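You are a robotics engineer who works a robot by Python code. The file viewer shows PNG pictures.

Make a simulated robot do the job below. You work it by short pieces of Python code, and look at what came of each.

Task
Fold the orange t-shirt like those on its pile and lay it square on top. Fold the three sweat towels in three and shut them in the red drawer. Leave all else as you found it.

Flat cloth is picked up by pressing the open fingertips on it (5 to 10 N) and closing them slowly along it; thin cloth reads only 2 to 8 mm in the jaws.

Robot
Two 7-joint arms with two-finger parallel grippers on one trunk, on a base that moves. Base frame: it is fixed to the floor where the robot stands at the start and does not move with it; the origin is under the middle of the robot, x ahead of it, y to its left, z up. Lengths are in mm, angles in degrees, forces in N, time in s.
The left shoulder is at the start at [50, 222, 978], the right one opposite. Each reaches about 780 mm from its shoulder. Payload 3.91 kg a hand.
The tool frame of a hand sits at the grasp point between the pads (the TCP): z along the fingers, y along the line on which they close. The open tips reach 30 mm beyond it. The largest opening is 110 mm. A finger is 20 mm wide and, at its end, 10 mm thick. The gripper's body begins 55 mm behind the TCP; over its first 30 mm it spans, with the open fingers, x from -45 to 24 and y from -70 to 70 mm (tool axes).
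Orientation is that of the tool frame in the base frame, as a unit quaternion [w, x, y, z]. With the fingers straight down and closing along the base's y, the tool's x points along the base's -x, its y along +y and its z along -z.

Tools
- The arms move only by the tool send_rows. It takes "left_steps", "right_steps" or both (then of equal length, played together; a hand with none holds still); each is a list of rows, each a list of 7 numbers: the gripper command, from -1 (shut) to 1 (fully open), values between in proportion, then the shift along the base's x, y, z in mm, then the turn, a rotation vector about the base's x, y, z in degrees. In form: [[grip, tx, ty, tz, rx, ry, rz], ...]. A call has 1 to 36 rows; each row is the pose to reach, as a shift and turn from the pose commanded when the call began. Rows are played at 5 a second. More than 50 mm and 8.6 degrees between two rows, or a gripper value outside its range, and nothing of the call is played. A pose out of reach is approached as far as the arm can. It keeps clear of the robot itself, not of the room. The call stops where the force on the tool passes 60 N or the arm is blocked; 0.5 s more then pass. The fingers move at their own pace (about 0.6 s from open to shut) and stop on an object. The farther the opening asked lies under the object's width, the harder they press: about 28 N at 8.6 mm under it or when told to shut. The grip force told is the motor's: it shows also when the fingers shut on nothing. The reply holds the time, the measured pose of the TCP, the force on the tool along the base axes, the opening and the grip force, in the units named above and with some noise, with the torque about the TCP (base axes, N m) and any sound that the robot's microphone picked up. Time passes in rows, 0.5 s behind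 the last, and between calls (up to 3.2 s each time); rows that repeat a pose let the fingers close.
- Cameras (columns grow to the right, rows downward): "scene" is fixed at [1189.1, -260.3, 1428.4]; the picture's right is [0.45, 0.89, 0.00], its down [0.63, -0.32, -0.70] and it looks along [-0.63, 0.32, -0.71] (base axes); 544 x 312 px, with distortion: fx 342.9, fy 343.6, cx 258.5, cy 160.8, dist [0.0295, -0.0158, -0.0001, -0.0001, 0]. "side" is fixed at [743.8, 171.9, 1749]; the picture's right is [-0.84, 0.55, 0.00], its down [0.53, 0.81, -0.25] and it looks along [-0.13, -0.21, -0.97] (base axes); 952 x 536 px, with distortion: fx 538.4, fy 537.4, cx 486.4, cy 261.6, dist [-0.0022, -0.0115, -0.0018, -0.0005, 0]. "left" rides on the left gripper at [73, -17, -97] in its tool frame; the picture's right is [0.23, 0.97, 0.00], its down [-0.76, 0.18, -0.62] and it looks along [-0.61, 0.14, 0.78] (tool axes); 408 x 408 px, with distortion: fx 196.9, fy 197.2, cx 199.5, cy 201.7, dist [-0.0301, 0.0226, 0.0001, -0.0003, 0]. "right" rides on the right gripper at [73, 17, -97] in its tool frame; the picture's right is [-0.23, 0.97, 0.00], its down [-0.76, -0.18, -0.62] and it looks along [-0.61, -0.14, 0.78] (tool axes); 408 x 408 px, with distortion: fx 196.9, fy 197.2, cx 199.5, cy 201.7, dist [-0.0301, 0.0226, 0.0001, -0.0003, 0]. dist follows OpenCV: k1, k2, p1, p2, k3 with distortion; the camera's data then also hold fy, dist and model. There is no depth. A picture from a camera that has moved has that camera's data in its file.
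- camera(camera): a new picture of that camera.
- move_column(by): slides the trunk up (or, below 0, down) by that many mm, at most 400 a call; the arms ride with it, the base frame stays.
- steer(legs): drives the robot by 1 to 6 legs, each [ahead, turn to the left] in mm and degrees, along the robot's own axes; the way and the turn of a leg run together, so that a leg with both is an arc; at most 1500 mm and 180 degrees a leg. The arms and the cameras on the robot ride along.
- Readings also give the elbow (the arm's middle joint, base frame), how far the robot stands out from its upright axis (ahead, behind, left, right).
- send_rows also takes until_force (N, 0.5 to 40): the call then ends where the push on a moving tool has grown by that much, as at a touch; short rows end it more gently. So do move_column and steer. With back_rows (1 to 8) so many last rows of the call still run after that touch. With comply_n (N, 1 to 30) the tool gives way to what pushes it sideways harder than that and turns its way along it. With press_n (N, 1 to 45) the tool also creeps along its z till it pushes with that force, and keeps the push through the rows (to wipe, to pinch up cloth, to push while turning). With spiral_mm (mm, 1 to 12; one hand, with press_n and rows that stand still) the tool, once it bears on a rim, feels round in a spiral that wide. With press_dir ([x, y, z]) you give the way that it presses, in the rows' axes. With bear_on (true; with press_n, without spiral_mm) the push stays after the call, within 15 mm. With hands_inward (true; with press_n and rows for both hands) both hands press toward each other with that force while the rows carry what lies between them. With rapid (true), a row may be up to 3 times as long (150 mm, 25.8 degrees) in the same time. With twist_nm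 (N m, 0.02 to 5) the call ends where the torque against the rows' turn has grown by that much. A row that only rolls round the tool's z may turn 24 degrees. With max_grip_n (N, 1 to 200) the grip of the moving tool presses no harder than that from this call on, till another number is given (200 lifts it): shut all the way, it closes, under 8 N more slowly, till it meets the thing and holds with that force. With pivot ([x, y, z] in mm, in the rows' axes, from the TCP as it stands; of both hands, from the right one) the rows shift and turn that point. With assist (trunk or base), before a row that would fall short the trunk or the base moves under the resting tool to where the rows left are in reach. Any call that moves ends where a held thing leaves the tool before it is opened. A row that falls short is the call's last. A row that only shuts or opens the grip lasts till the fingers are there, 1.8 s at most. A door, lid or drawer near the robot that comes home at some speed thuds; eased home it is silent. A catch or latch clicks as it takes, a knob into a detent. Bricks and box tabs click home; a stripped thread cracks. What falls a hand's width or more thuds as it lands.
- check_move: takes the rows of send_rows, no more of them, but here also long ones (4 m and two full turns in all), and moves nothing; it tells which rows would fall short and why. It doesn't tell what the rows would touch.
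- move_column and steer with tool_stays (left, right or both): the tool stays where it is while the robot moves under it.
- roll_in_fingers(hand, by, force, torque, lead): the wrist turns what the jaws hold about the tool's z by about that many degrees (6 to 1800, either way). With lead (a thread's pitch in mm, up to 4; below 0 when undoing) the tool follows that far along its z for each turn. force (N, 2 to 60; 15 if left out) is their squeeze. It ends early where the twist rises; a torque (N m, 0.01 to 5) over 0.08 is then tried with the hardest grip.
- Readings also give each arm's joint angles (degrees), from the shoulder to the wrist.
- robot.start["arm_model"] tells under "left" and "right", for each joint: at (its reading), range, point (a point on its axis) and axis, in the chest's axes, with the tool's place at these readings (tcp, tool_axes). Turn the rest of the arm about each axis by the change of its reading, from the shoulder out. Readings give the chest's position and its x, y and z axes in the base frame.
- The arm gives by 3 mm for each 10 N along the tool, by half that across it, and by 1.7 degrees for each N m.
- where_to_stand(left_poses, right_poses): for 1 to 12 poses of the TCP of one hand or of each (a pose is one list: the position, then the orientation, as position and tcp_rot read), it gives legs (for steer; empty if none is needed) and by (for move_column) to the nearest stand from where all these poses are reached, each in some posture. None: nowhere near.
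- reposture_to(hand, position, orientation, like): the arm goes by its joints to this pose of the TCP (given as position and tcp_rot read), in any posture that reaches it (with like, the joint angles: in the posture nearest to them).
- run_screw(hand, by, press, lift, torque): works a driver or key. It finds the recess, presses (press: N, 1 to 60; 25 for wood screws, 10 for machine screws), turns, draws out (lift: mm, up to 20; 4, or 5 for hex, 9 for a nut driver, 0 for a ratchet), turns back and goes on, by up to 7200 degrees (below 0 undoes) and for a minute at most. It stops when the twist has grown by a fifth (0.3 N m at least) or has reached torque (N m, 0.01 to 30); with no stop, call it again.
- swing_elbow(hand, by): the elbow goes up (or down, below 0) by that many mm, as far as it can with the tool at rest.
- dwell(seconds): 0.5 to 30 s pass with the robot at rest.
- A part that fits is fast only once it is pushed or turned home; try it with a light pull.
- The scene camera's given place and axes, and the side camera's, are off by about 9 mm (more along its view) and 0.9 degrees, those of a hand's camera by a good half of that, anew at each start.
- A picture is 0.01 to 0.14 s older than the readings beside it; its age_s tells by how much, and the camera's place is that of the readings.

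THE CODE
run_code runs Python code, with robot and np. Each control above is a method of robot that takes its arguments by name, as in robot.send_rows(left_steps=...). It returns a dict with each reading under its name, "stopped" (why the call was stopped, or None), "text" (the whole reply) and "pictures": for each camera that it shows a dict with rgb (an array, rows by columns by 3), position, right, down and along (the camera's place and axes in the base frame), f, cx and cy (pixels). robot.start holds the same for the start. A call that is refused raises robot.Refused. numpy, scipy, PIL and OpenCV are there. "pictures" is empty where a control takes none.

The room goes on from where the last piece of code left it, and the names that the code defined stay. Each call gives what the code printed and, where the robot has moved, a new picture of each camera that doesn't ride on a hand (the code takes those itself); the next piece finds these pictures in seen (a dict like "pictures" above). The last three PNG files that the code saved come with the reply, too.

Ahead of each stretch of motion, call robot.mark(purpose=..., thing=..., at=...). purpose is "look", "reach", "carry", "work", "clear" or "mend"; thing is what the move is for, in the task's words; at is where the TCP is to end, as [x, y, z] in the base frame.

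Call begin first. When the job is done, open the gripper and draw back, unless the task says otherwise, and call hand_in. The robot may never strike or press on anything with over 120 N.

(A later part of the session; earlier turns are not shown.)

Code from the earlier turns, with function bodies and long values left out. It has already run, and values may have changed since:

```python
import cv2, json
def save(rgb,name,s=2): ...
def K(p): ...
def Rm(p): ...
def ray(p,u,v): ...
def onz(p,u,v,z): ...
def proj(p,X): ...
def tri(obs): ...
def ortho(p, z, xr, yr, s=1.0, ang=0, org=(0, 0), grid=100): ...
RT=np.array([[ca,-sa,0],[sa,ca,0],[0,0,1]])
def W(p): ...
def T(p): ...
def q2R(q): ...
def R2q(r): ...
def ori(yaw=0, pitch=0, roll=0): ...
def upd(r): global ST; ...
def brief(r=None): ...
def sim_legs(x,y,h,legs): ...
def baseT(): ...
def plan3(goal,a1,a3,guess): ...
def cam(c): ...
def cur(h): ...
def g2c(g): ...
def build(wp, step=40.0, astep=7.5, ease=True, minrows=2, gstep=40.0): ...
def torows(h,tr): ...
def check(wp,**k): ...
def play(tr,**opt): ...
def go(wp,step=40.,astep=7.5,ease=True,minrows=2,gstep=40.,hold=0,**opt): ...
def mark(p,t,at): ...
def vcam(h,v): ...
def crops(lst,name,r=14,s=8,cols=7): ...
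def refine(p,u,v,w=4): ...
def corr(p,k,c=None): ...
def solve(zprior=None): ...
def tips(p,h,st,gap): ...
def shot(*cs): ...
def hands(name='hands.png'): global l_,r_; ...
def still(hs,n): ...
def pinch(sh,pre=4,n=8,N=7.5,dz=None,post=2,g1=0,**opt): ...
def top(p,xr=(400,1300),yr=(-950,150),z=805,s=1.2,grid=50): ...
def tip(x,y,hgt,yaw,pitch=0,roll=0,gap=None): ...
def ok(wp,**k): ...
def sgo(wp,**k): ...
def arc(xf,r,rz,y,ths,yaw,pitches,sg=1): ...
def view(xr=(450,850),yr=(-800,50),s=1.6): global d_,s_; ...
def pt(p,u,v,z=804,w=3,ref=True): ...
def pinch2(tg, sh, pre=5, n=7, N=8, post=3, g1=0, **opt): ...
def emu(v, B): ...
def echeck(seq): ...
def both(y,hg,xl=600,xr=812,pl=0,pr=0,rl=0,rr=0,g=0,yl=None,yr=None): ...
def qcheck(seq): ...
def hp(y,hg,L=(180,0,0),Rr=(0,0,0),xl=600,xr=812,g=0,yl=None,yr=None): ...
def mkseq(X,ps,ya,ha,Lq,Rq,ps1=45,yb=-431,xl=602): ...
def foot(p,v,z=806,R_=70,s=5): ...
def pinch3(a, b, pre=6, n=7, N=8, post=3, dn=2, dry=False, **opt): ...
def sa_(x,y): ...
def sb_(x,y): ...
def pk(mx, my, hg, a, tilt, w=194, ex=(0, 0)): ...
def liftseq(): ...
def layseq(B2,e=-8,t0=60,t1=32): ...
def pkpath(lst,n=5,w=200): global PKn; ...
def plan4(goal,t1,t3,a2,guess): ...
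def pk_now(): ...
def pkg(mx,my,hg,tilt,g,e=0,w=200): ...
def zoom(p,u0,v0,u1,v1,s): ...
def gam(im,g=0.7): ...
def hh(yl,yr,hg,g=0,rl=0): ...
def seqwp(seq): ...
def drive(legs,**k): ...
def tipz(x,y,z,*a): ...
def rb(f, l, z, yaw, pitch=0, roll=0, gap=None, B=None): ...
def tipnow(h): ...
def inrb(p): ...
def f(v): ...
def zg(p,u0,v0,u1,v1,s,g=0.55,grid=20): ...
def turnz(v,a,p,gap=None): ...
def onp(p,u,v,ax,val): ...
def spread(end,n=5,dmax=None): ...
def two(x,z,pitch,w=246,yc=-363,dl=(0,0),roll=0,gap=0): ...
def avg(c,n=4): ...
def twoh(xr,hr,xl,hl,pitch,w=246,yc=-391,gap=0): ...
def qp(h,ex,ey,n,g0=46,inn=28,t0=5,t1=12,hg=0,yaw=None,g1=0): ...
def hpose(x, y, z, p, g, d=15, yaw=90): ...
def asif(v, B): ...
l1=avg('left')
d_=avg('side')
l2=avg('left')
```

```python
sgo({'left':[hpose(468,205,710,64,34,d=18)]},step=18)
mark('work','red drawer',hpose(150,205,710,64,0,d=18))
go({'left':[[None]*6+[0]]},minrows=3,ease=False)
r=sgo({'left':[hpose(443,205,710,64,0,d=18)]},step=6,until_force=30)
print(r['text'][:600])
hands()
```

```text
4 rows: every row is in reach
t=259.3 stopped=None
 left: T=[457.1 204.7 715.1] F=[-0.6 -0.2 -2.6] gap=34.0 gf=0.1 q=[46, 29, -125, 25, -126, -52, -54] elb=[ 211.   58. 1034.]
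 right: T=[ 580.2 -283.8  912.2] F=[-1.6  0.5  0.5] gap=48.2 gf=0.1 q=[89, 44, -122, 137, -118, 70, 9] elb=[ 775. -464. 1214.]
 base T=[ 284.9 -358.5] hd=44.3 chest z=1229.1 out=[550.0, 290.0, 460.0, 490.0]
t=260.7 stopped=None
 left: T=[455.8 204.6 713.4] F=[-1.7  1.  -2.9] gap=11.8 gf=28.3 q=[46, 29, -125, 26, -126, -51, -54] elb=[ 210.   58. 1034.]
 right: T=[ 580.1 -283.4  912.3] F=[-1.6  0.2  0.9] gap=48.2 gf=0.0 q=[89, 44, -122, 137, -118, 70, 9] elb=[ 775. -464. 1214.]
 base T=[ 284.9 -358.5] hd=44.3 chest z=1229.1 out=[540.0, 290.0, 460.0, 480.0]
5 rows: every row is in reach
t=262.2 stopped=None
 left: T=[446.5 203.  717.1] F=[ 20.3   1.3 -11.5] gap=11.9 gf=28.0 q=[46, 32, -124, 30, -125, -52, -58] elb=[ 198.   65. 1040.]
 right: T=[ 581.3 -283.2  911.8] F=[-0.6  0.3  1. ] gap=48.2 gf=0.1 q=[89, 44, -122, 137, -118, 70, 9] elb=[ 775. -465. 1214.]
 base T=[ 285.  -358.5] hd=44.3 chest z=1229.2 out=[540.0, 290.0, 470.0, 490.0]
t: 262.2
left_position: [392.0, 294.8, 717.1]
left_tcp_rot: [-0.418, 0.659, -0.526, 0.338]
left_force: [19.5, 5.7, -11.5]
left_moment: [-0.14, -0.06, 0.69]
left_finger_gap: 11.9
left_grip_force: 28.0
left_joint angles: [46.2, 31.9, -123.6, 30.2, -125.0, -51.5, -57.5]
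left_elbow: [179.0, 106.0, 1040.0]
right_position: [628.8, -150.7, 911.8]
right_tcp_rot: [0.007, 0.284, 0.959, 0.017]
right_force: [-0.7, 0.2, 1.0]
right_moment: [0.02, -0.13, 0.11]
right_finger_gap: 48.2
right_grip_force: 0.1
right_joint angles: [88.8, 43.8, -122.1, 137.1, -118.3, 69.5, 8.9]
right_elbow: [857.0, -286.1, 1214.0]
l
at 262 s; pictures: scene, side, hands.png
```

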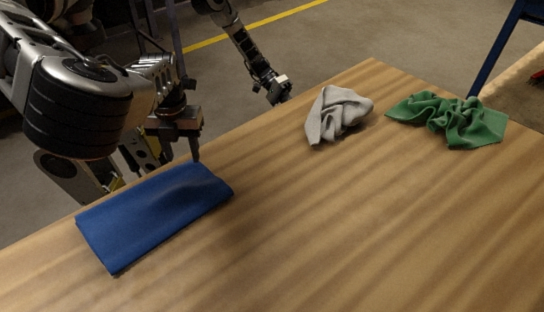

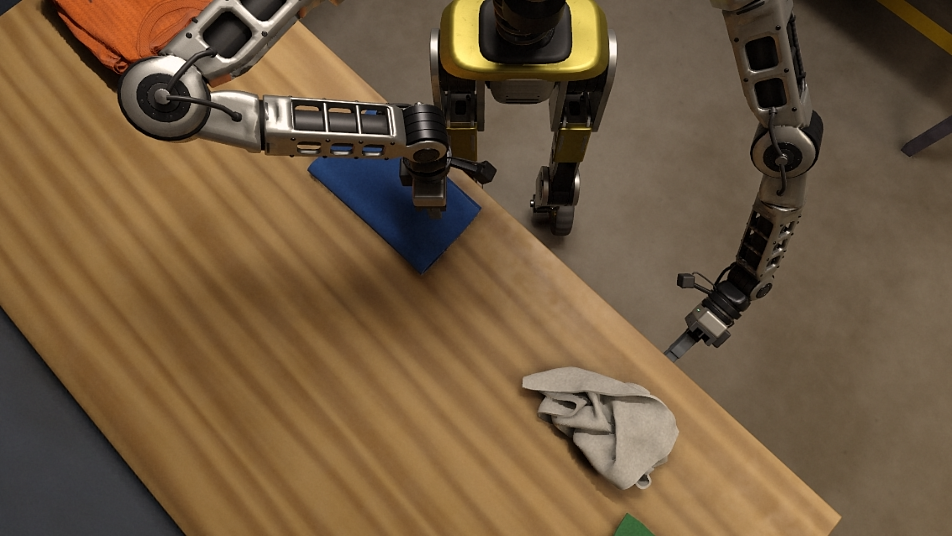

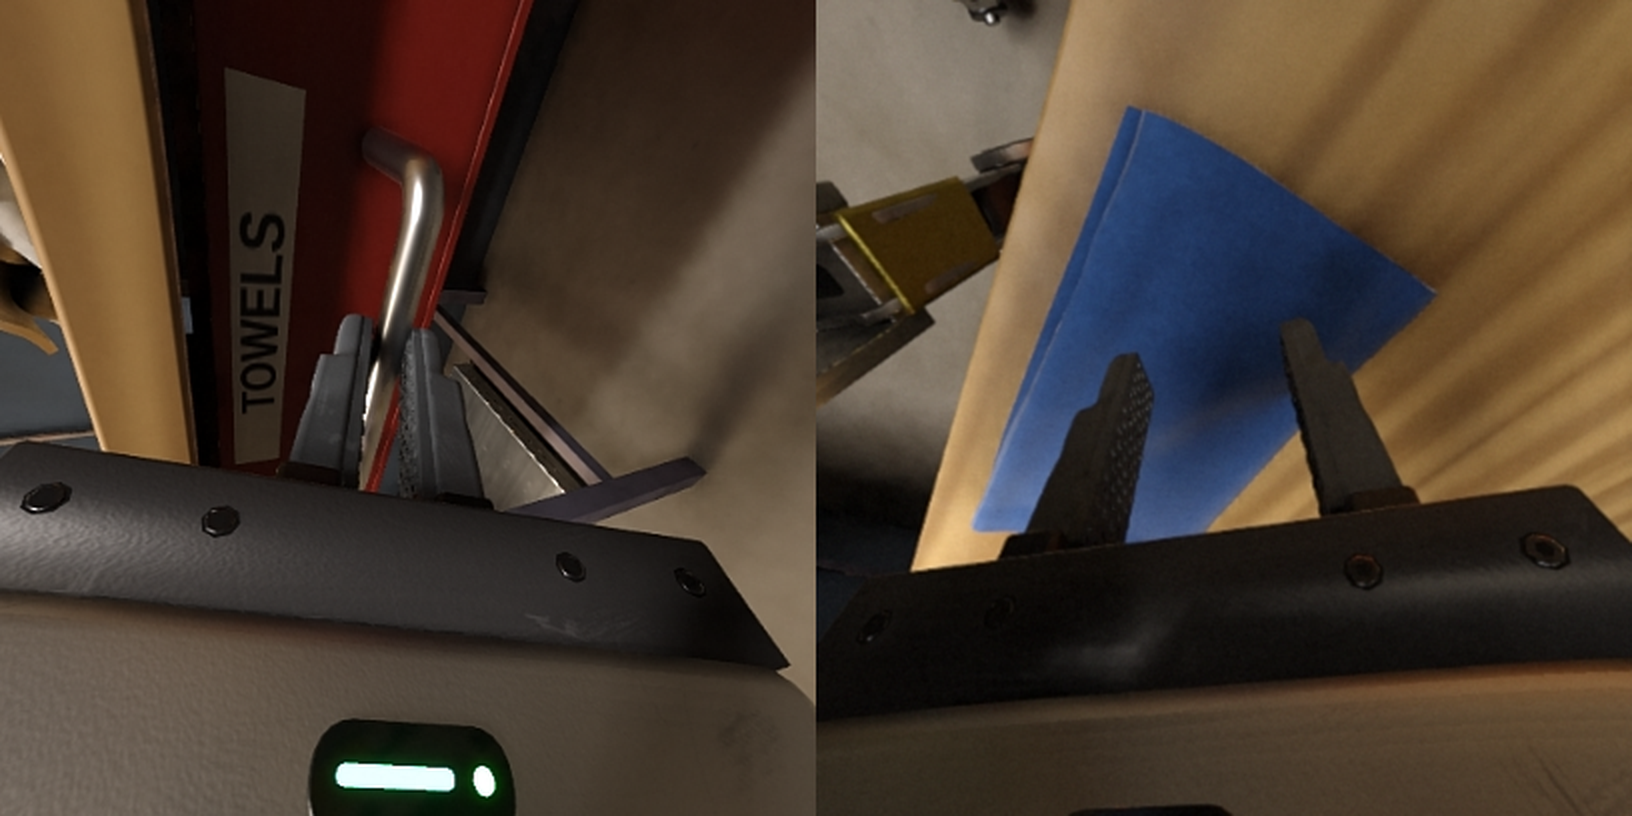

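```python
l3=avg('left')
save(zg(l3,60,20,260,260,5,0.5,10),'a.png',1)
print('lab1',onp(l3,112,33.5,1,136),'lab2',onp(l3,153,45,1,136),'foot',onp(l3,187,72,1,146),'bar',onp(l3,198,168,2,710),tipnow('left'))
print('pale',onp(l3,93,150,0,520),onp(l3,95,166,0,520))
```

```text
lab1 [501.  136.  755.5] lab2 [500.7 136.  734.6] foot [510.6 146.  707.7] bar [461.4 191.9 710. ] [473.7 202.9 704.4]
pale [520.  210.3 769.5] [520.  224.4 769.3]
at 262 s; pictures: a.png
```

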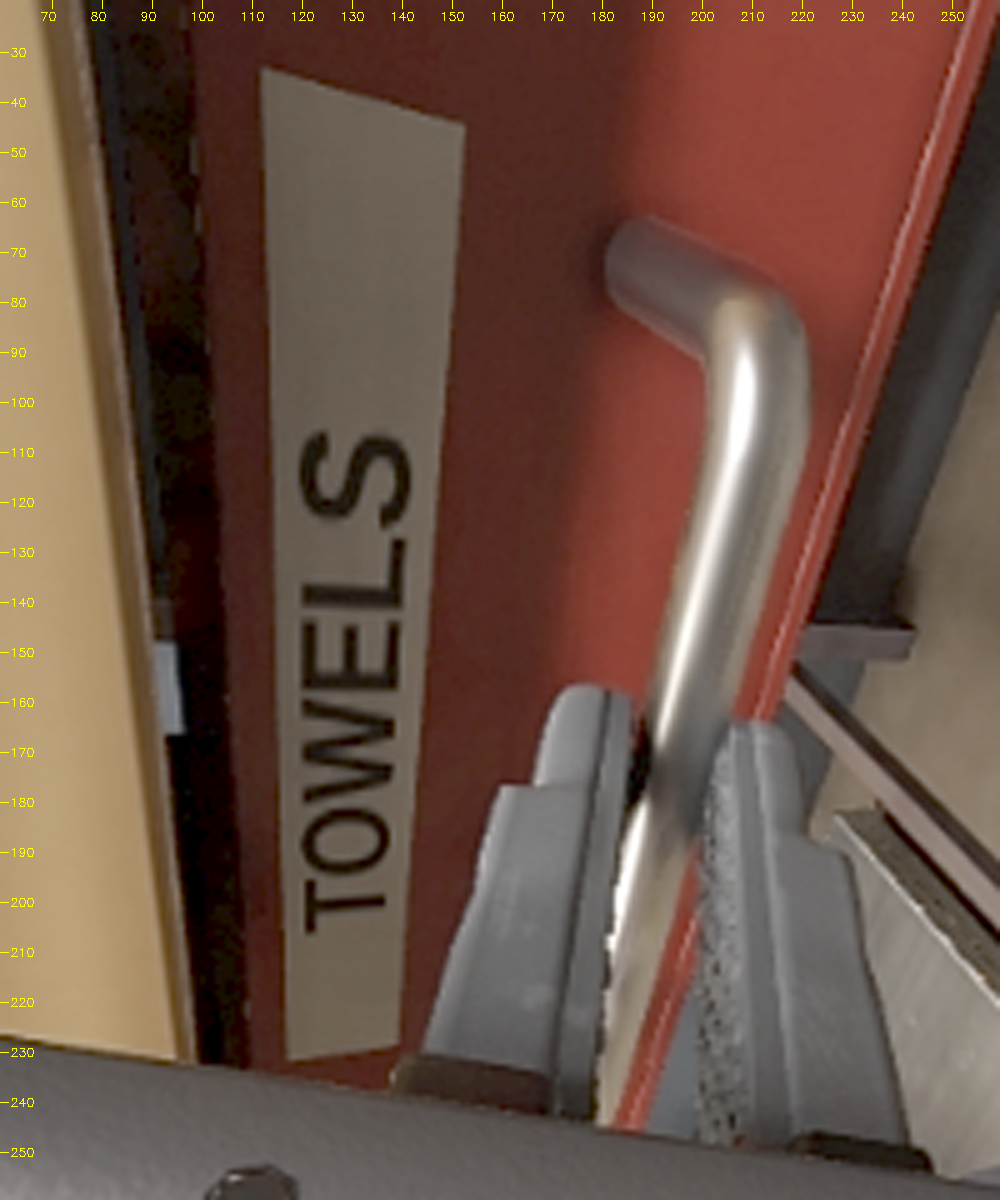

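```python
rows=[[-1,*map(float,RT@np.array([-5.*(i+1),0,0])),0,0,0] for i in range(9)]
r=upd(robot.send_rows(left_steps=rows,until_force=20));brief();print([l for l in r['text'].split('\n') if 'sound' in l.lower() or 'click' in l.lower()])
hands()
```

```text
t=263.4 stopped=stopped in row 3 (left hand): the held thing left the tool; the commanded pose is now the measured one
 left: T=[420.9 206.4 717.5] F=[ 2.  -0.4 -2.6] gap=0.0 gf=21.6 q=[46, 35, -124, 33, -125, -52, -59] elb=[ 183.   70. 1045.]
 right: T=[ 580.3 -284.4  912.3] F=[-0.6 -0.2  0.8] gap=48.2 gf=0.1 q=[89, 44, -122, 137, -118, 70, 9] elb=[ 775. -465. 1214.]
 base T=[ 284.9 -358.5] hd=44.3 chest z=1229.1 out=[520.0, 290.0, 490.0, 490.0]
[]
at 263 s; pictures: scene, side, hands.png
```

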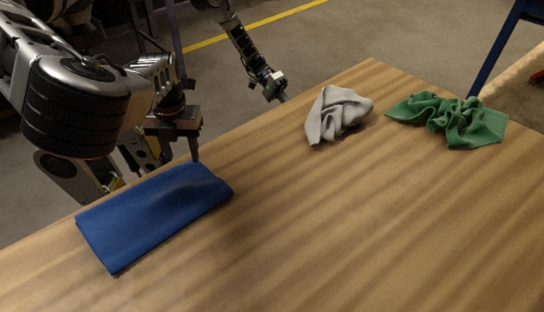

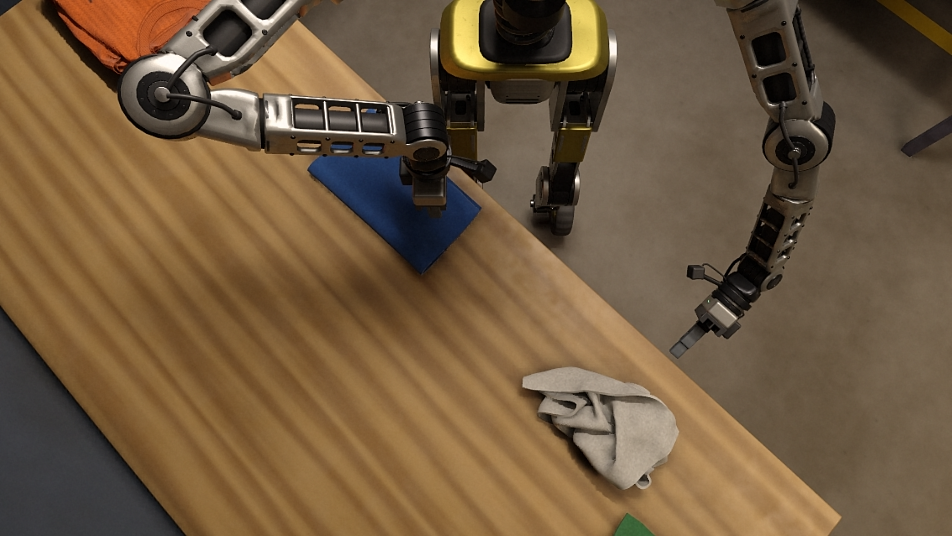

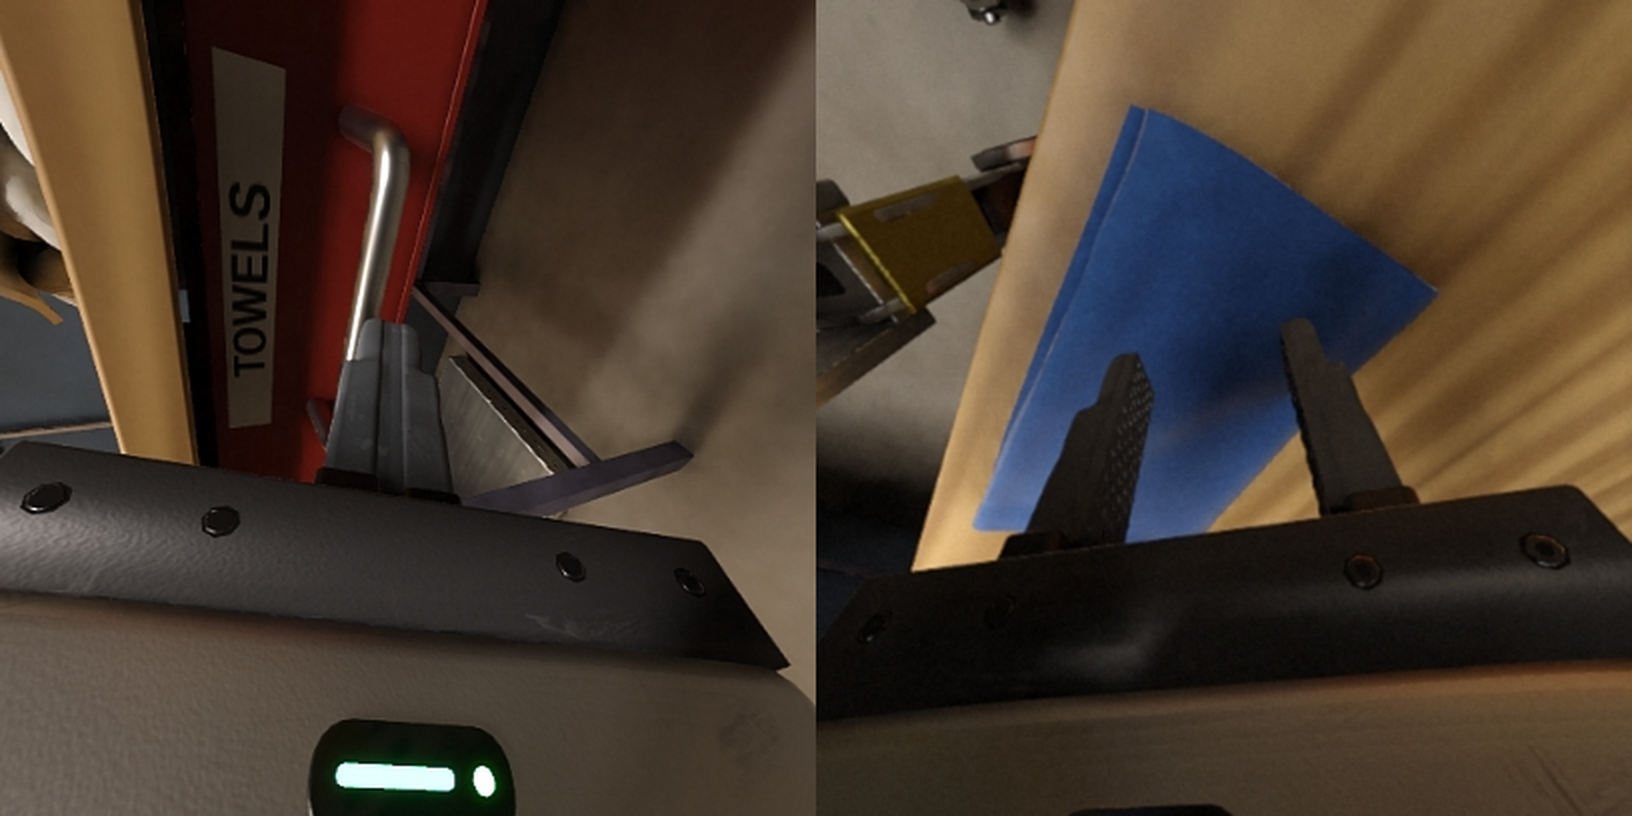

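```python
l4=avg('left')
save(zg(l4,50,0,260,260,5,0.45,10),'a.png',1)
save(gam(cv2.resize(l4['rgb'],None,fx=2.5,fy=2.5,interpolation=cv2.INTER_CUBIC),0.5),'b.png',1)
print('lab1',onp(l4,106.5,23,1,136),'lab2',onp(l4,143,35,1,136),'foot',onp(l4,175,61,1,146))
for n,p,uv in (('l3',l3,[(93,149),(96,166),(79,60),(220,145),(242,145)]),('l4',l4,[(91,145),(95,160),(77,60),(210,142),(239,142)])):
    print(n,[np.round(onp(p,*q,2,769),1) for q in uv[:2]],onp(p,*uv[2],2,771))
print(r['text'][-500:])
```

```text
lab1 [498.3 136.  755.1] lab2 [469.8 136.  741.1] foot [500.6 146.  710.9]
l3 [array([589.9, 244.7, 769. ]), array([485.5, 203.7, 769. ])] [420.3 138.7 771. ]
l4 [array([767. , 340.8, 769. ]), array([484.1, 215.8, 769. ])] [302.7 128.2 771. ]
 -122.2, 137.2, -118.3, 69.5, 8.8]
right_elbow: [857.0, -286.1, 1214.0]
left joints allow a turn about the tool's z of: [120.0, -230.0]
trunk travel left (down, up): [-471.0, 11.0]
robot x, y, heading: [355.7, -288.3, 56.8]
stands out: [520.0, 290.0, 490.0, 490.0]
chest position: [357.3, -287.6, 1229.1]
chest axes: [[0.5498, 0.8353, 0.0], [-0.8353, 0.5498, 0.0], [0.0, 0.0, 1.0]]
stops so far: 1
stopped in row 3 (left hand): the held thing left the tool; the commanded pose is now the measured one
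at 263 s; pictures: a.png, b.png
```

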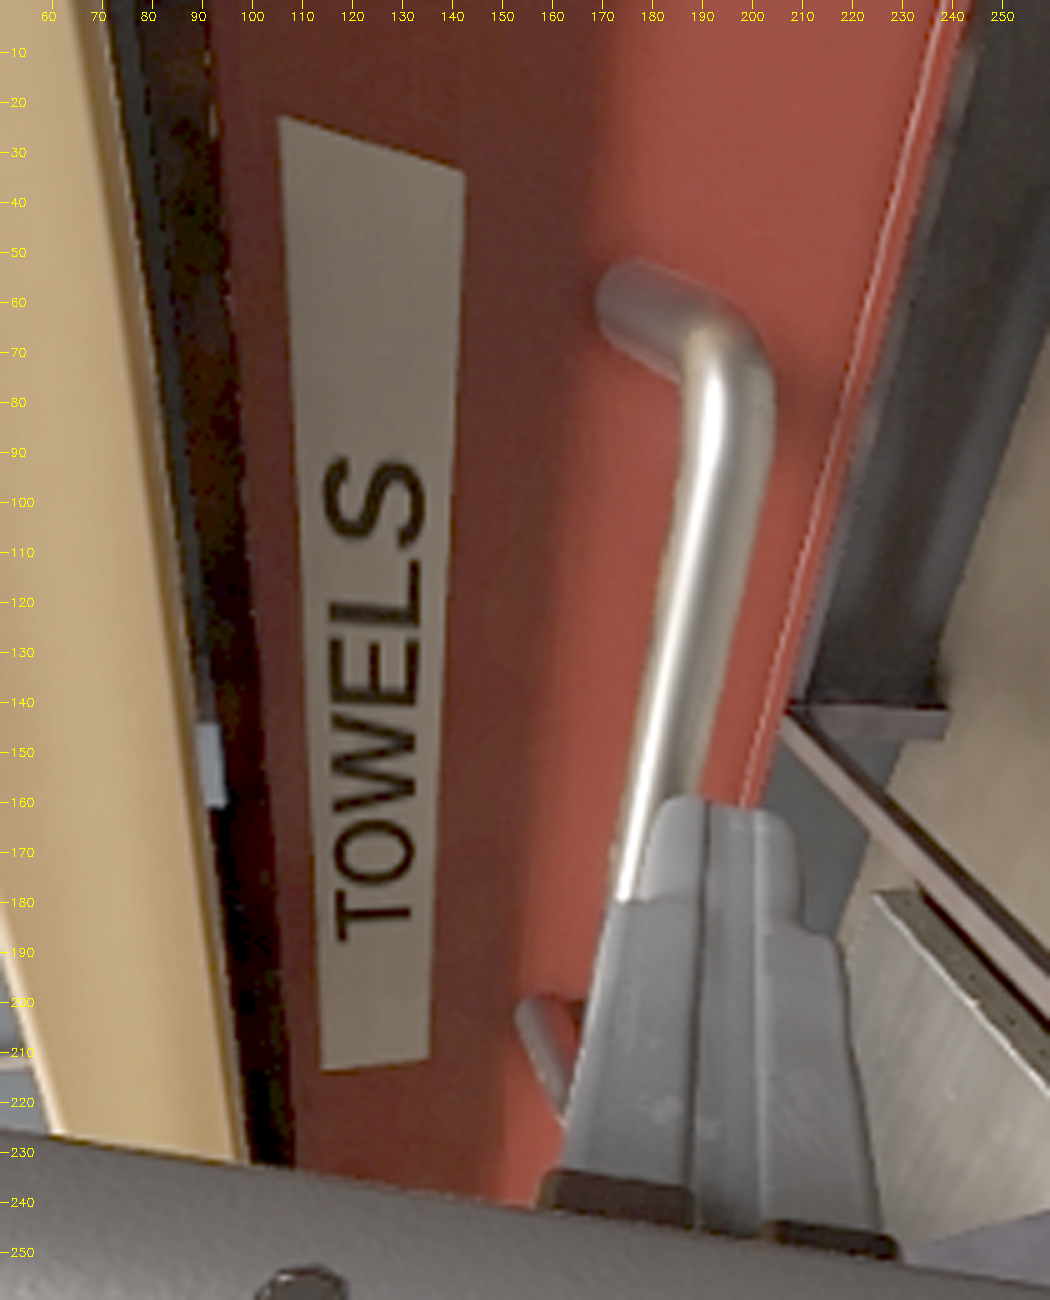

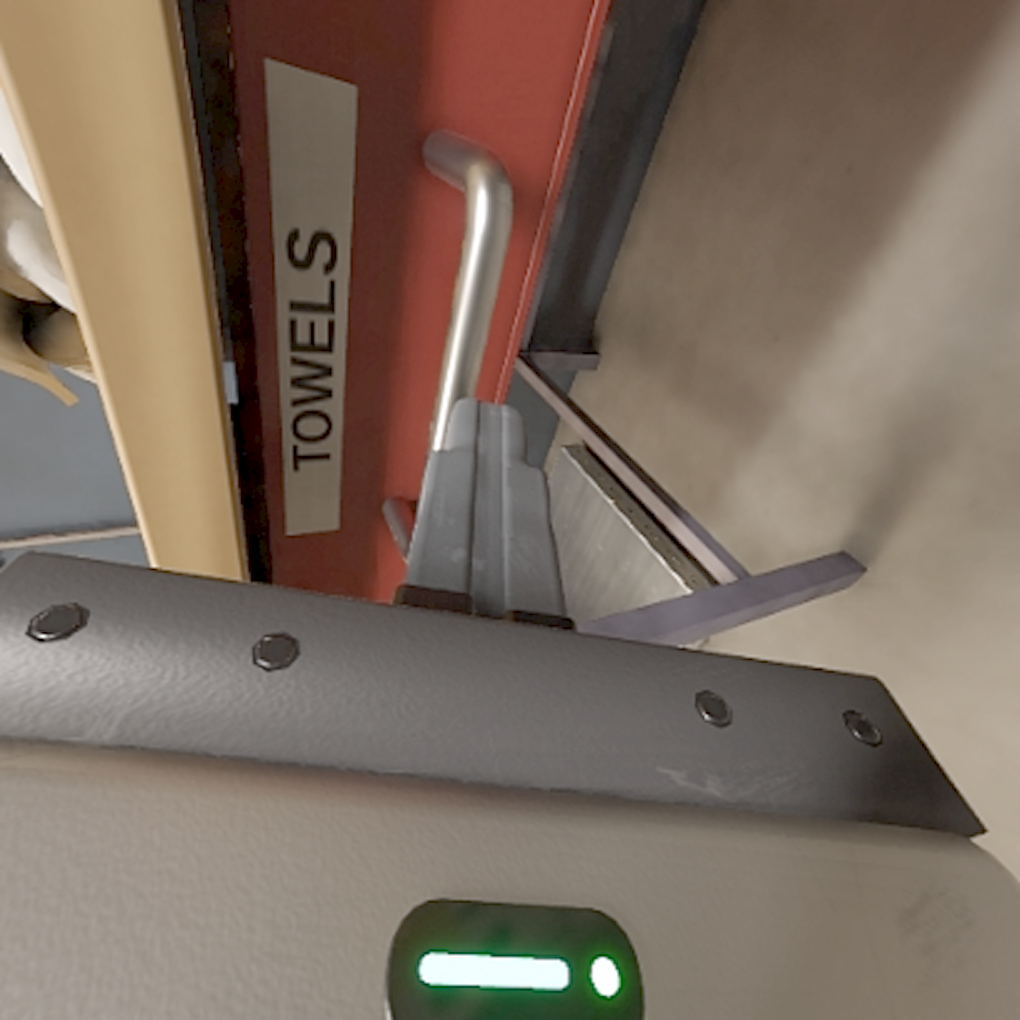

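```python
for n,p,c in (('l3',l3,[(112,33.5),(153,45),(117,231.5),(139.5,228)]),('l4',l4,[(106.5,23),(143,35),(114,213.5),(135.5,211)])):
    for x in (495,500,505,510,515):
        print(n,x,[np.round(onp(p,*q,0,x)[1:],1).tolist() for q in c])
X,e=tri([(l3,96,166),(l4,95,160.5)]);print(T(X),e)
X,e=tri([(l3,117,231.5),(l4,114,213.5)]);print(T(X),e)
X,e=tri([(l2,158.3,58.7),(l4,143,35),(l1,169.5,74.5)]);print(T(X),e)
```

```text
l3 495 [[135.8, 756.2], [135.8, 736.1], [279.2, 757.0], [279.2, 736.5]]
l3 500 [[136.0, 755.6], [136.0, 734.8], [284.8, 756.5], [284.8, 735.2]]
l3 505 [[136.2, 755.1], [136.2, 733.5], [290.5, 755.9], [290.5, 733.9]]
l3 510 [[136.4, 754.5], [136.4, 732.2], [296.1, 755.4], [296.2, 732.6]]
l3 515 [[136.6, 754.0], [136.6, 730.9], [301.8, 754.9], [301.8, 731.3]]
l4 495 [[135.9, 755.4], [136.5, 735.3], [283.0, 757.0], [283.3, 735.7]]
l4 500 [[136.0, 754.9], [136.6, 734.2], [287.7, 756.5], [288.1, 734.6]]
l4 505 [[136.1, 754.4], [136.7, 733.0], [292.5, 756.0], [292.9, 733.4]]
l4 510 [[136.2, 753.9], [136.8, 731.9], [297.3, 755.6], [297.7, 732.3]]
l4 515 [[136.3, 753.4], [136.9, 730.7], [302.1, 755.1], [302.5, 731.2]]
[896.1 450.2 763.3] [0.5, 0.5]
[516.5 303.5 754.9] [0.1, 0.1]
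[514.3 136.9 731.1] [0.4, 0.2, 0.4]
at 263 s; pictures: none, as the robot has not moved
```

```python
P=38
def hb(back,g,p=P,y=195):  # bar 'back' mm ahead of its final seat
    u=np.array([np.sin(np.radians(p)),0,-np.cos(np.radians(p))]);c=np.array([469,y,710])-back*u
    return hpose(*c,p,g,d=18)
mark('mend','red drawer',hb(0,0))
r=sgo({'left':[hpose(436,200,730,52,20,d=10),hb(34,28),hb(14,28),hb(0,28)]},step=18,astep=6,gstep=15)
l5=avg('left');save(gam(cv2.resize(l5['rgb'],None,fx=2.5,fy=2.5,interpolation=cv2.INTER_CUBIC),0.6),'b.png',1)
```

```text
8 rows: every row is in reach
t=265.5 stopped=None
 left: T=[461.9 194.5 719.1] F=[-1.6  0.1 -2.4] gap=26.9 gf=0.0 q=[68, 33, -142, 55, -134, -19, -42] elb=[ 228.  106. 1118.]
 right: T=[ 580.3 -284.3  912.5] F=[-0.7 -0.3  0.7] gap=48.2 gf=0.0 q=[89, 44, -122, 137, -118, 70, 9] elb=[ 775. -465. 1214.]
 base T=[ 284.9 -358.5] hd=44.3 chest z=1228.8 out=[540.0, 290.0, 440.0, 490.0]
at 265 s; pictures: scene, side, b.png
```

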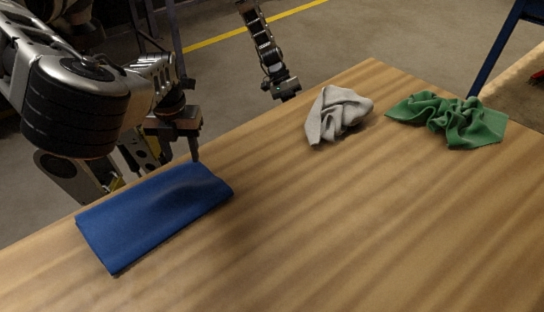

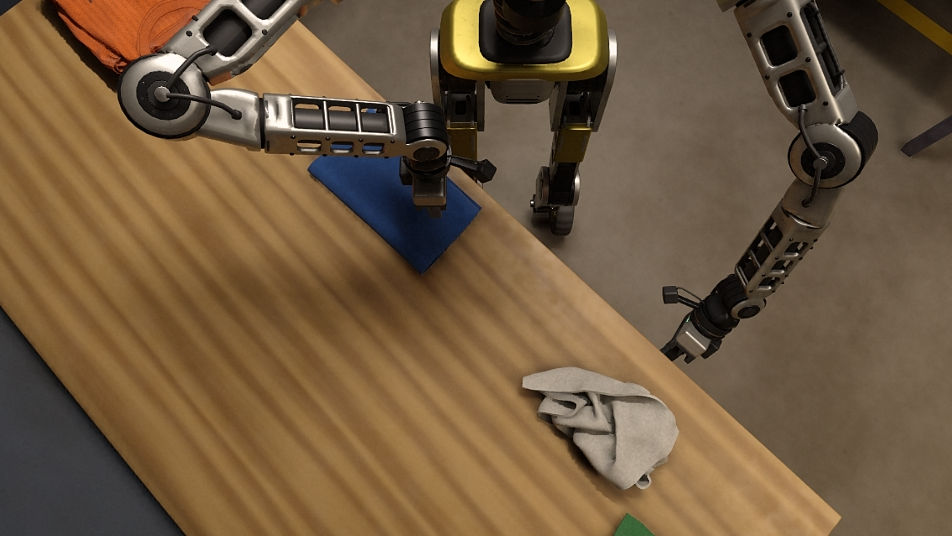

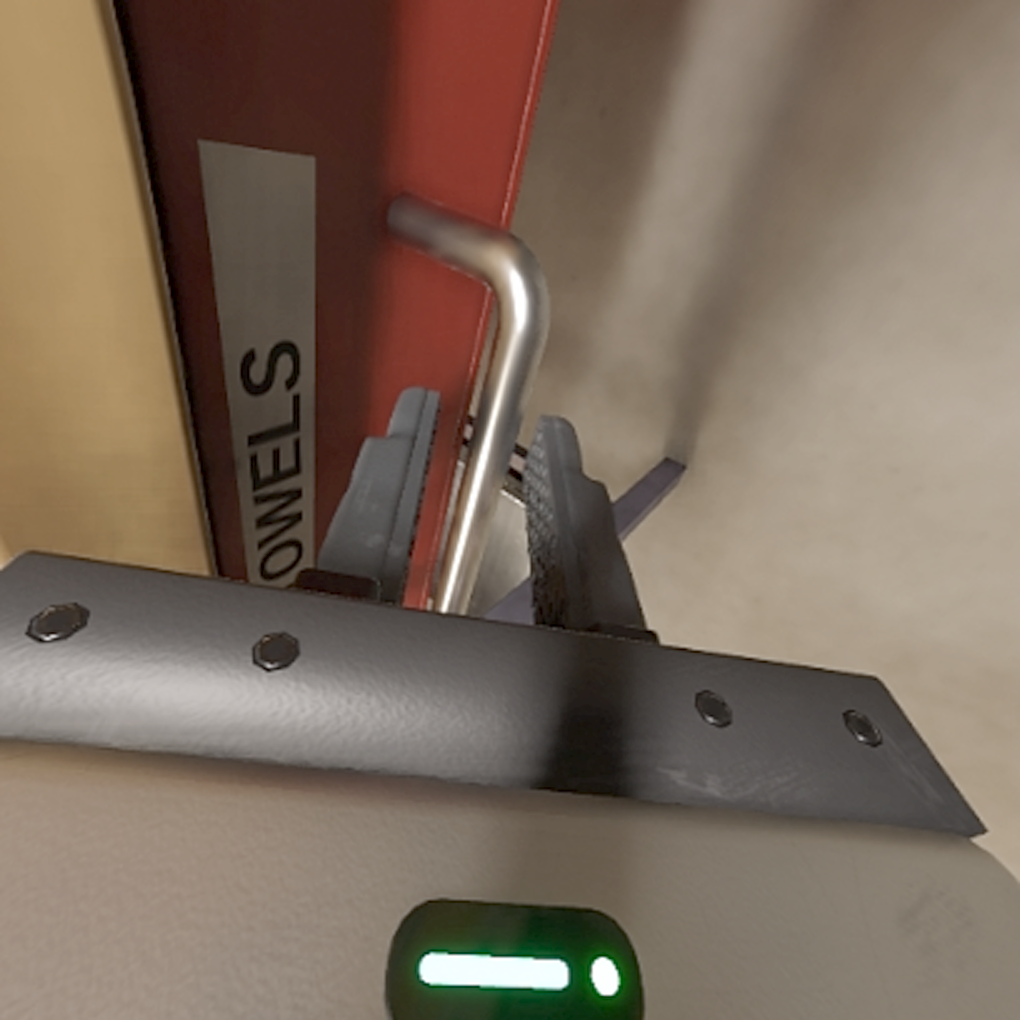

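```python
mark('work','red drawer',hpose(200,195,710,55,0,d=18))
go({'left':[[None]*6+[0]]},minrows=2,ease=False)
rows=[[-1,*map(float,RT@np.array([-2.5*(i+1),0,-0.45*min(i+1,8)])),0,0,0] for i in range(13)]
r=upd(robot.send_rows(left_steps=rows,until_force=40));brief();print(r['text'][-300:])
l6=avg('left');save(gam(cv2.resize(l6['rgb'],None,fx=2.5,fy=2.5,interpolation=cv2.INTER_CUBIC),0.6),'b.png',1)
```

```text
t=266.2 stopped=None
 left: T=[460.9 194.3 719. ] F=[-2.1 -0.6 -2.7] gap=11.7 gf=27.7 q=[68, 33, -142, 55, -134, -19, -42] elb=[ 227.  106. 1118.]
 right: T=[ 580.2 -284.2  912.5] F=[-0.8 -0.3  0.8] gap=48.2 gf=0.0 q=[89, 44, -122, 137, -118, 70, 9] elb=[ 775. -465. 1214.]
 base T=[ 284.9 -358.5] hd=44.4 chest z=1228.8 out=[540.0, 290.0, 450.0, 490.0]
t=269.2 stopped=None
 left: T=[443.3 194.3 718.9] F=[20.3  1.3 -1.4] gap=11.8 gf=28.2 q=[67, 37, -139, 58, -134, -20, -47] elb=[ 208.  110. 1118.]
 right: T=[ 581.3 -284.   912. ] F=[-0.7 -0.4  0.8] gap=48.2 gf=0.1 q=[89, 44, -122, 137, -118, 70, 9] elb=[ 775. -465. 1214.]
 base T=[ 285.  -358.4] hd=44.3 chest z=1228.8 out=[530.0, 290.0, 460.0, 490.0]
l's z of: [140.0, -220.0]
trunk travel left (down, up): [-471.0, 11.0]
robot x, y, heading: [355.8, -288.2, 56.8]
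stands out: [530.0, 290.0, 460.0, 490.0]
chest position: [358.5, -286.8, 1228.8]
chest axes: [[0.5499, 0.8353, -0.0013], [-0.8353, 0.5499, 0.0006], [0.0013, 0.0008, 1.0]]
stops so far: 1
at 269 s; pictures: scene, side, b.png
```

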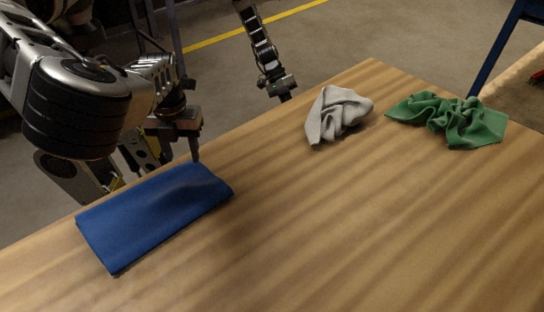

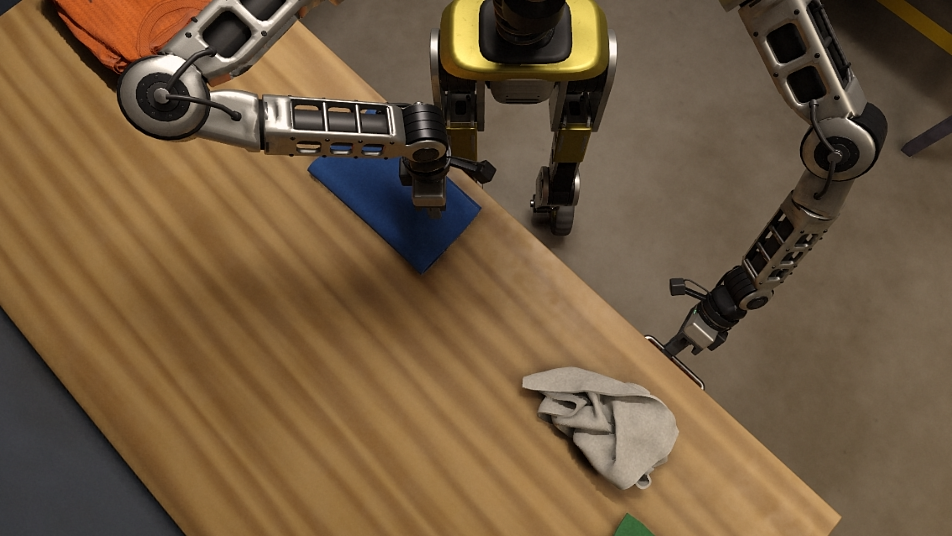

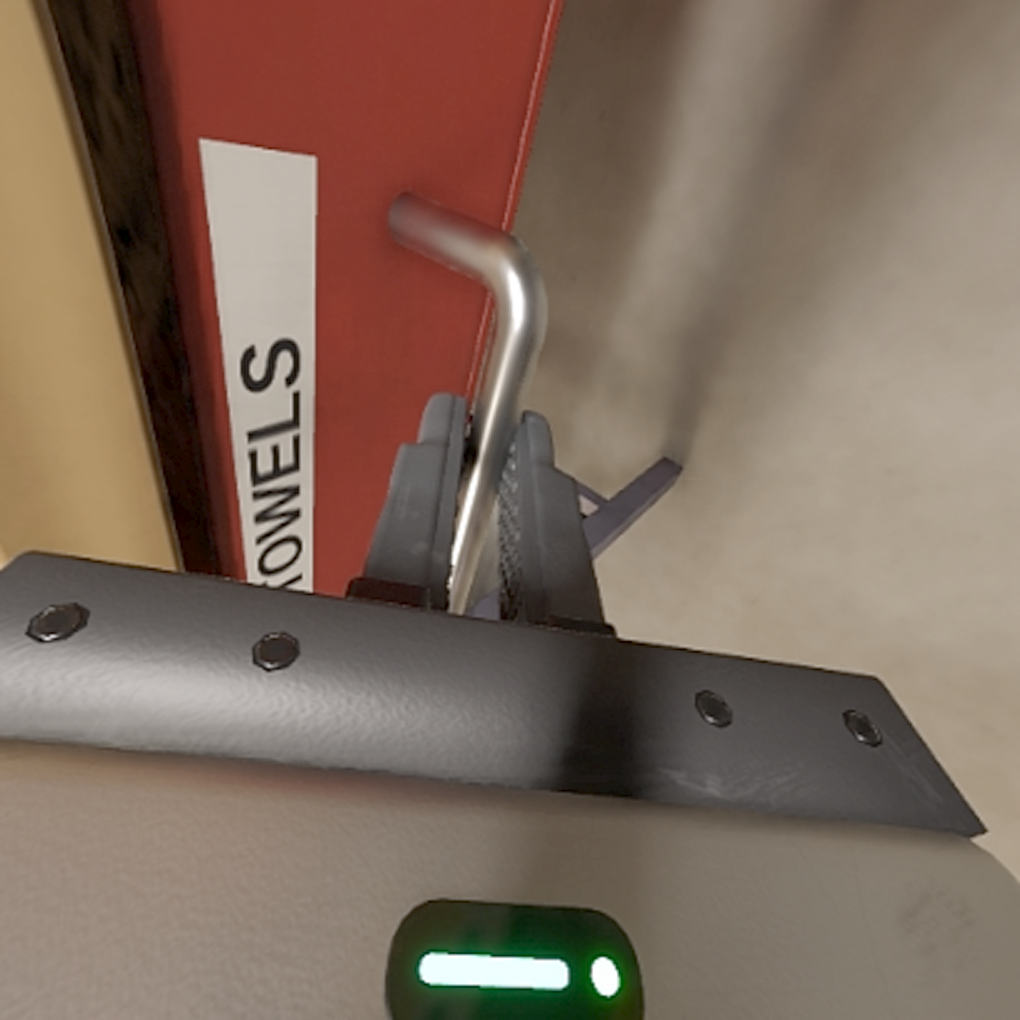

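```python
def pullrows(D,n,dp=0,dy=0):
    rows=[];w=np.ones(n);w[0]=w[-1]=0.5;k=np.cumsum(w)/w.sum()
    for t in k:
        rows.append([-1,*map(float,RT@np.array([-D*t,dy*t,0])),*map(float,RT@np.array([0,-dp*t,0]))])
    return rows
for D,dp in ((260,0),(330,0),(330,8),(380,5)):
    print(D,dp,robot.check_move(left_steps=pullrows(D,16,dp))['text'][:400])
```

```text
260 0 every row is in reach
330 0 every row is in reach
330 8 every row is in reach
380 5 every row is in reach
at 269 s; pictures: scene, side
```

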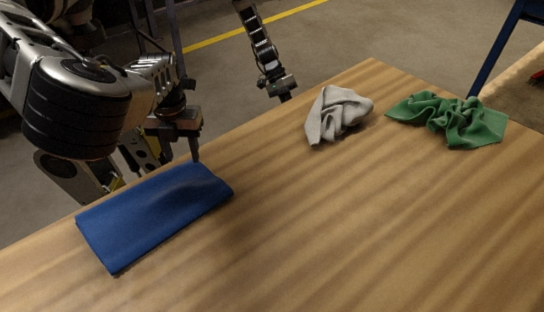

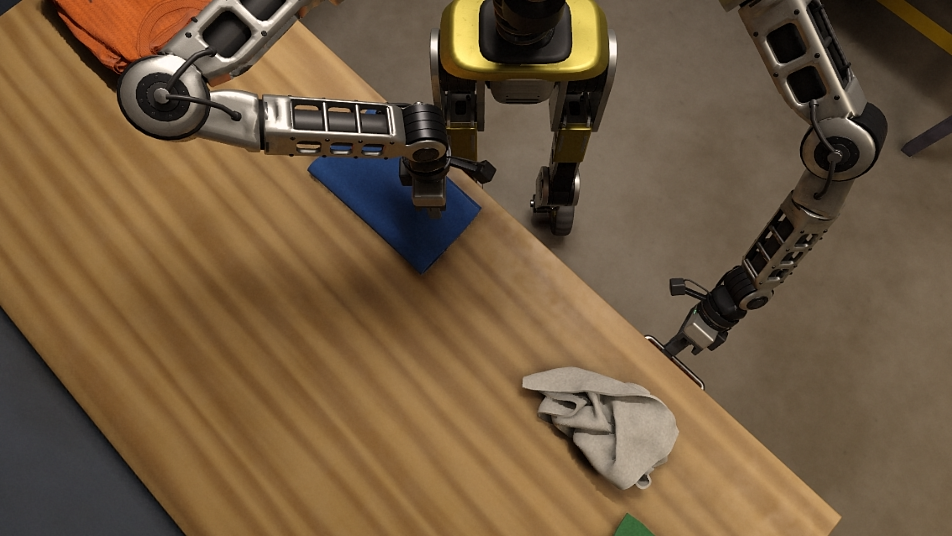

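```python
r=upd(robot.send_rows(left_steps=pullrows(200,14)));brief()
d_,s_=shot('side','scene');l_=shot('left')
save(np.vstack([gam(top(d_,xr=(100,560),yr=(-150,550),z=700,s=1.6),0.7),gam(top(s_,xr=(100,560),yr=(-150,550),z=700,s=1.6),0.7)]),'a.png',1)
save(l_['rgb'],'b.png',2)
```

```text
t=272.4 stopped=None
 left: T=[244.6 194.4 718.9] F=[21.4 -1.4 -3.6] gap=11.8 gf=28.6 q=[59, 61, -137, 66, -137, -33, -62] elb=[  82.  107. 1136.]
 right: T=[ 581.1 -284.4  912. ] F=[-0.7 -0.4  0.8] gap=48.2 gf=0.1 q=[89, 44, -122, 137, -118, 70, 9] elb=[ 775. -465. 1214.]
 base T=[ 285.  -358.5] hd=44.3 chest z=1228.8 out=[380.0, 290.0, 570.0, 490.0]
at 272 s; pictures: scene, side, a.png, b.png
```

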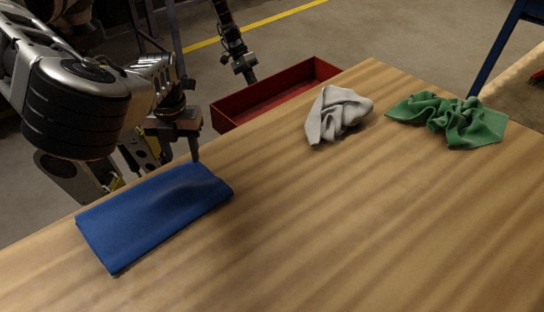

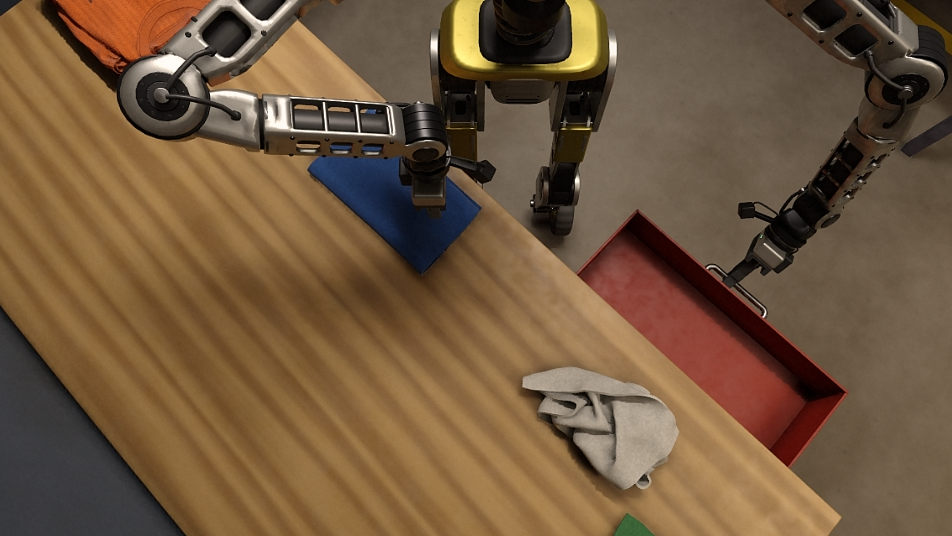

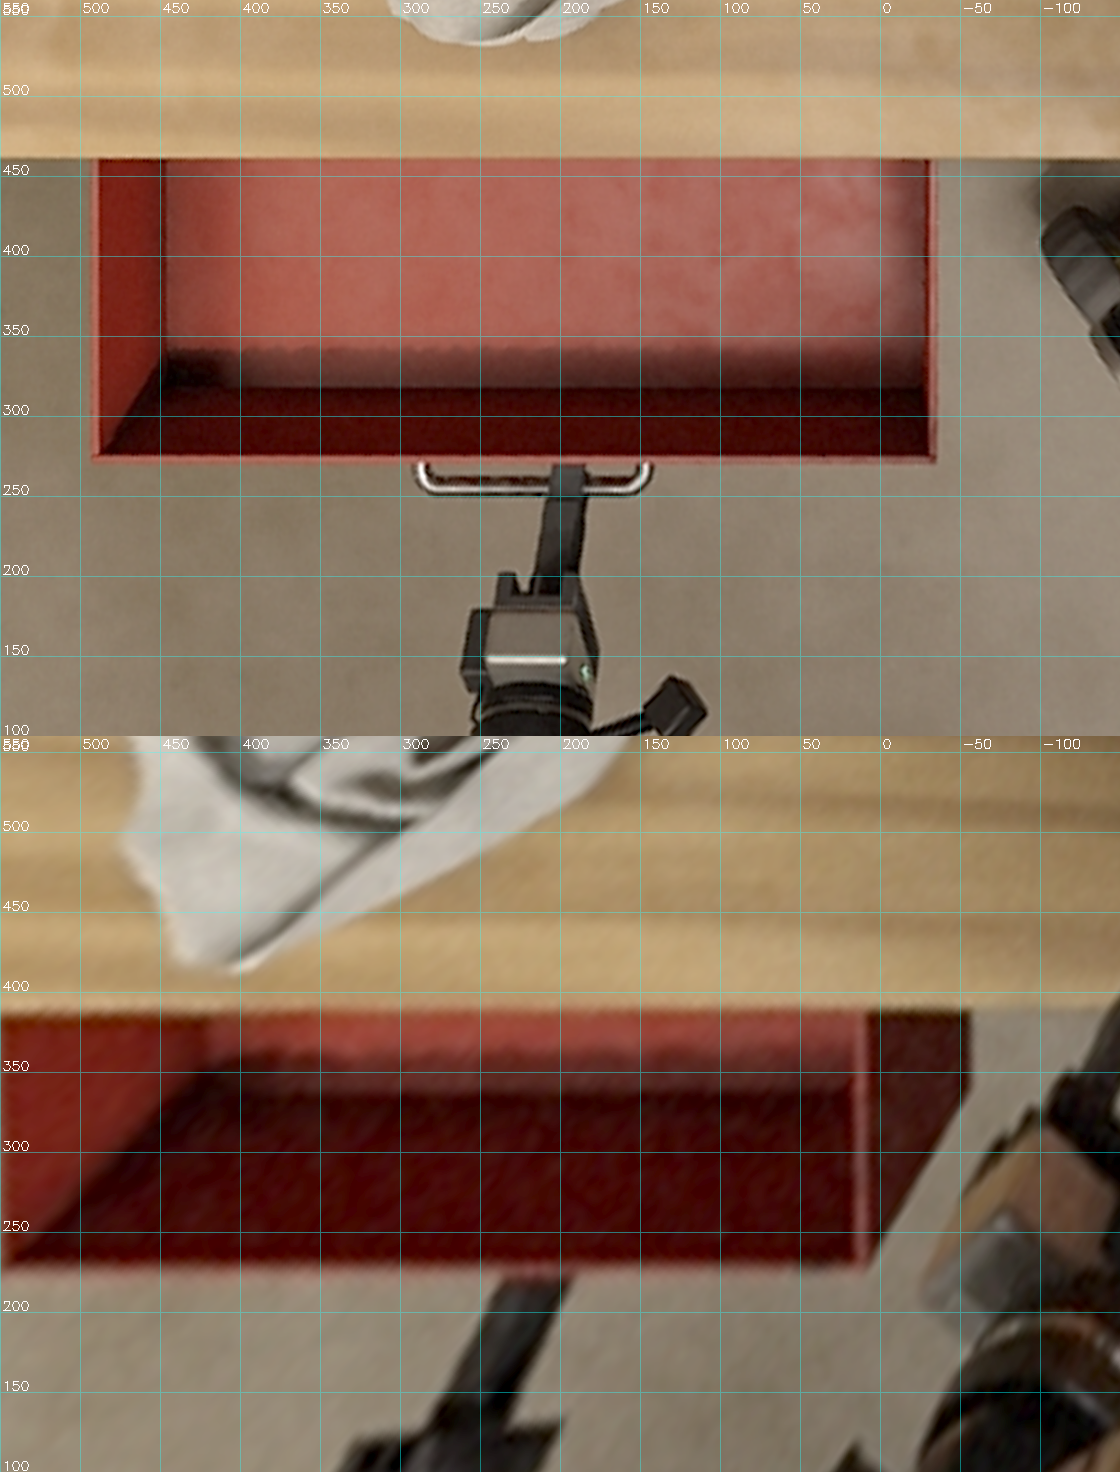

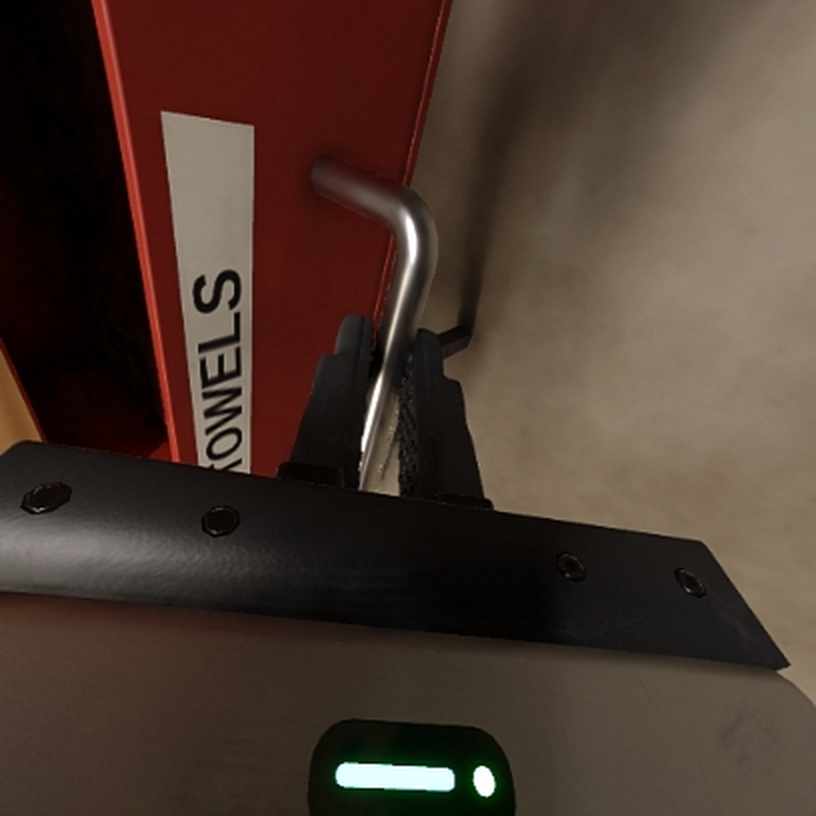

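```python
rows=[[-1,*map(float,RT@np.array([-10.*(i+1),0,0])),0,0,0] for i in range(16)]
r=upd(robot.send_rows(left_steps=rows,until_force=12));brief();print(r['text'][-200:])
d_,s_=shot('side','scene');l_=shot('left')
save(np.vstack([gam(top(d_,xr=(50,560),yr=(-150,550),z=760,s=1.6),0.7),gam(top(s_,xr=(50,560),yr=(-150,550),z=760,s=1.6),0.7)]),'a.png',1)
save(l_['rgb'],'b.png',2)
```

```text
t=279.6 stopped=stopped in row 16 (left hand): the force on the tool changed by as much as was asked; the commanded pose now lies on the row's line, as far along as the tool got
 left: T=[ 91.  194.4 718.8] F=[ 1.5 -2.2 -2.6] gap=11.8 gf=28.5 q=[37, 67, -128, 48, -138, -56, -64] elb=[  30.   76. 1117.]
 right: T=[ 580.2 -284.3  912.3] F=[-0.8 -1.2  0.8] gap=48.2 gf=0.1 q=[89, 44, -122, 137, -118, 70, 9] elb=[ 775. -465. 1213.]
 base T=[ 284.6 -358.4] hd=44.4 chest z=1228.1 out=[340.0, 290.0, 680.0, 490.0]
0.0006, -0.0002, 1.0]]
stops so far: 1
stopped in row 16 (left hand): the force on the tool changed by as much as was asked; the commanded pose now lies on the row's line, as far along as the tool got
at 280 s; pictures: scene, side, a.png, b.png
```

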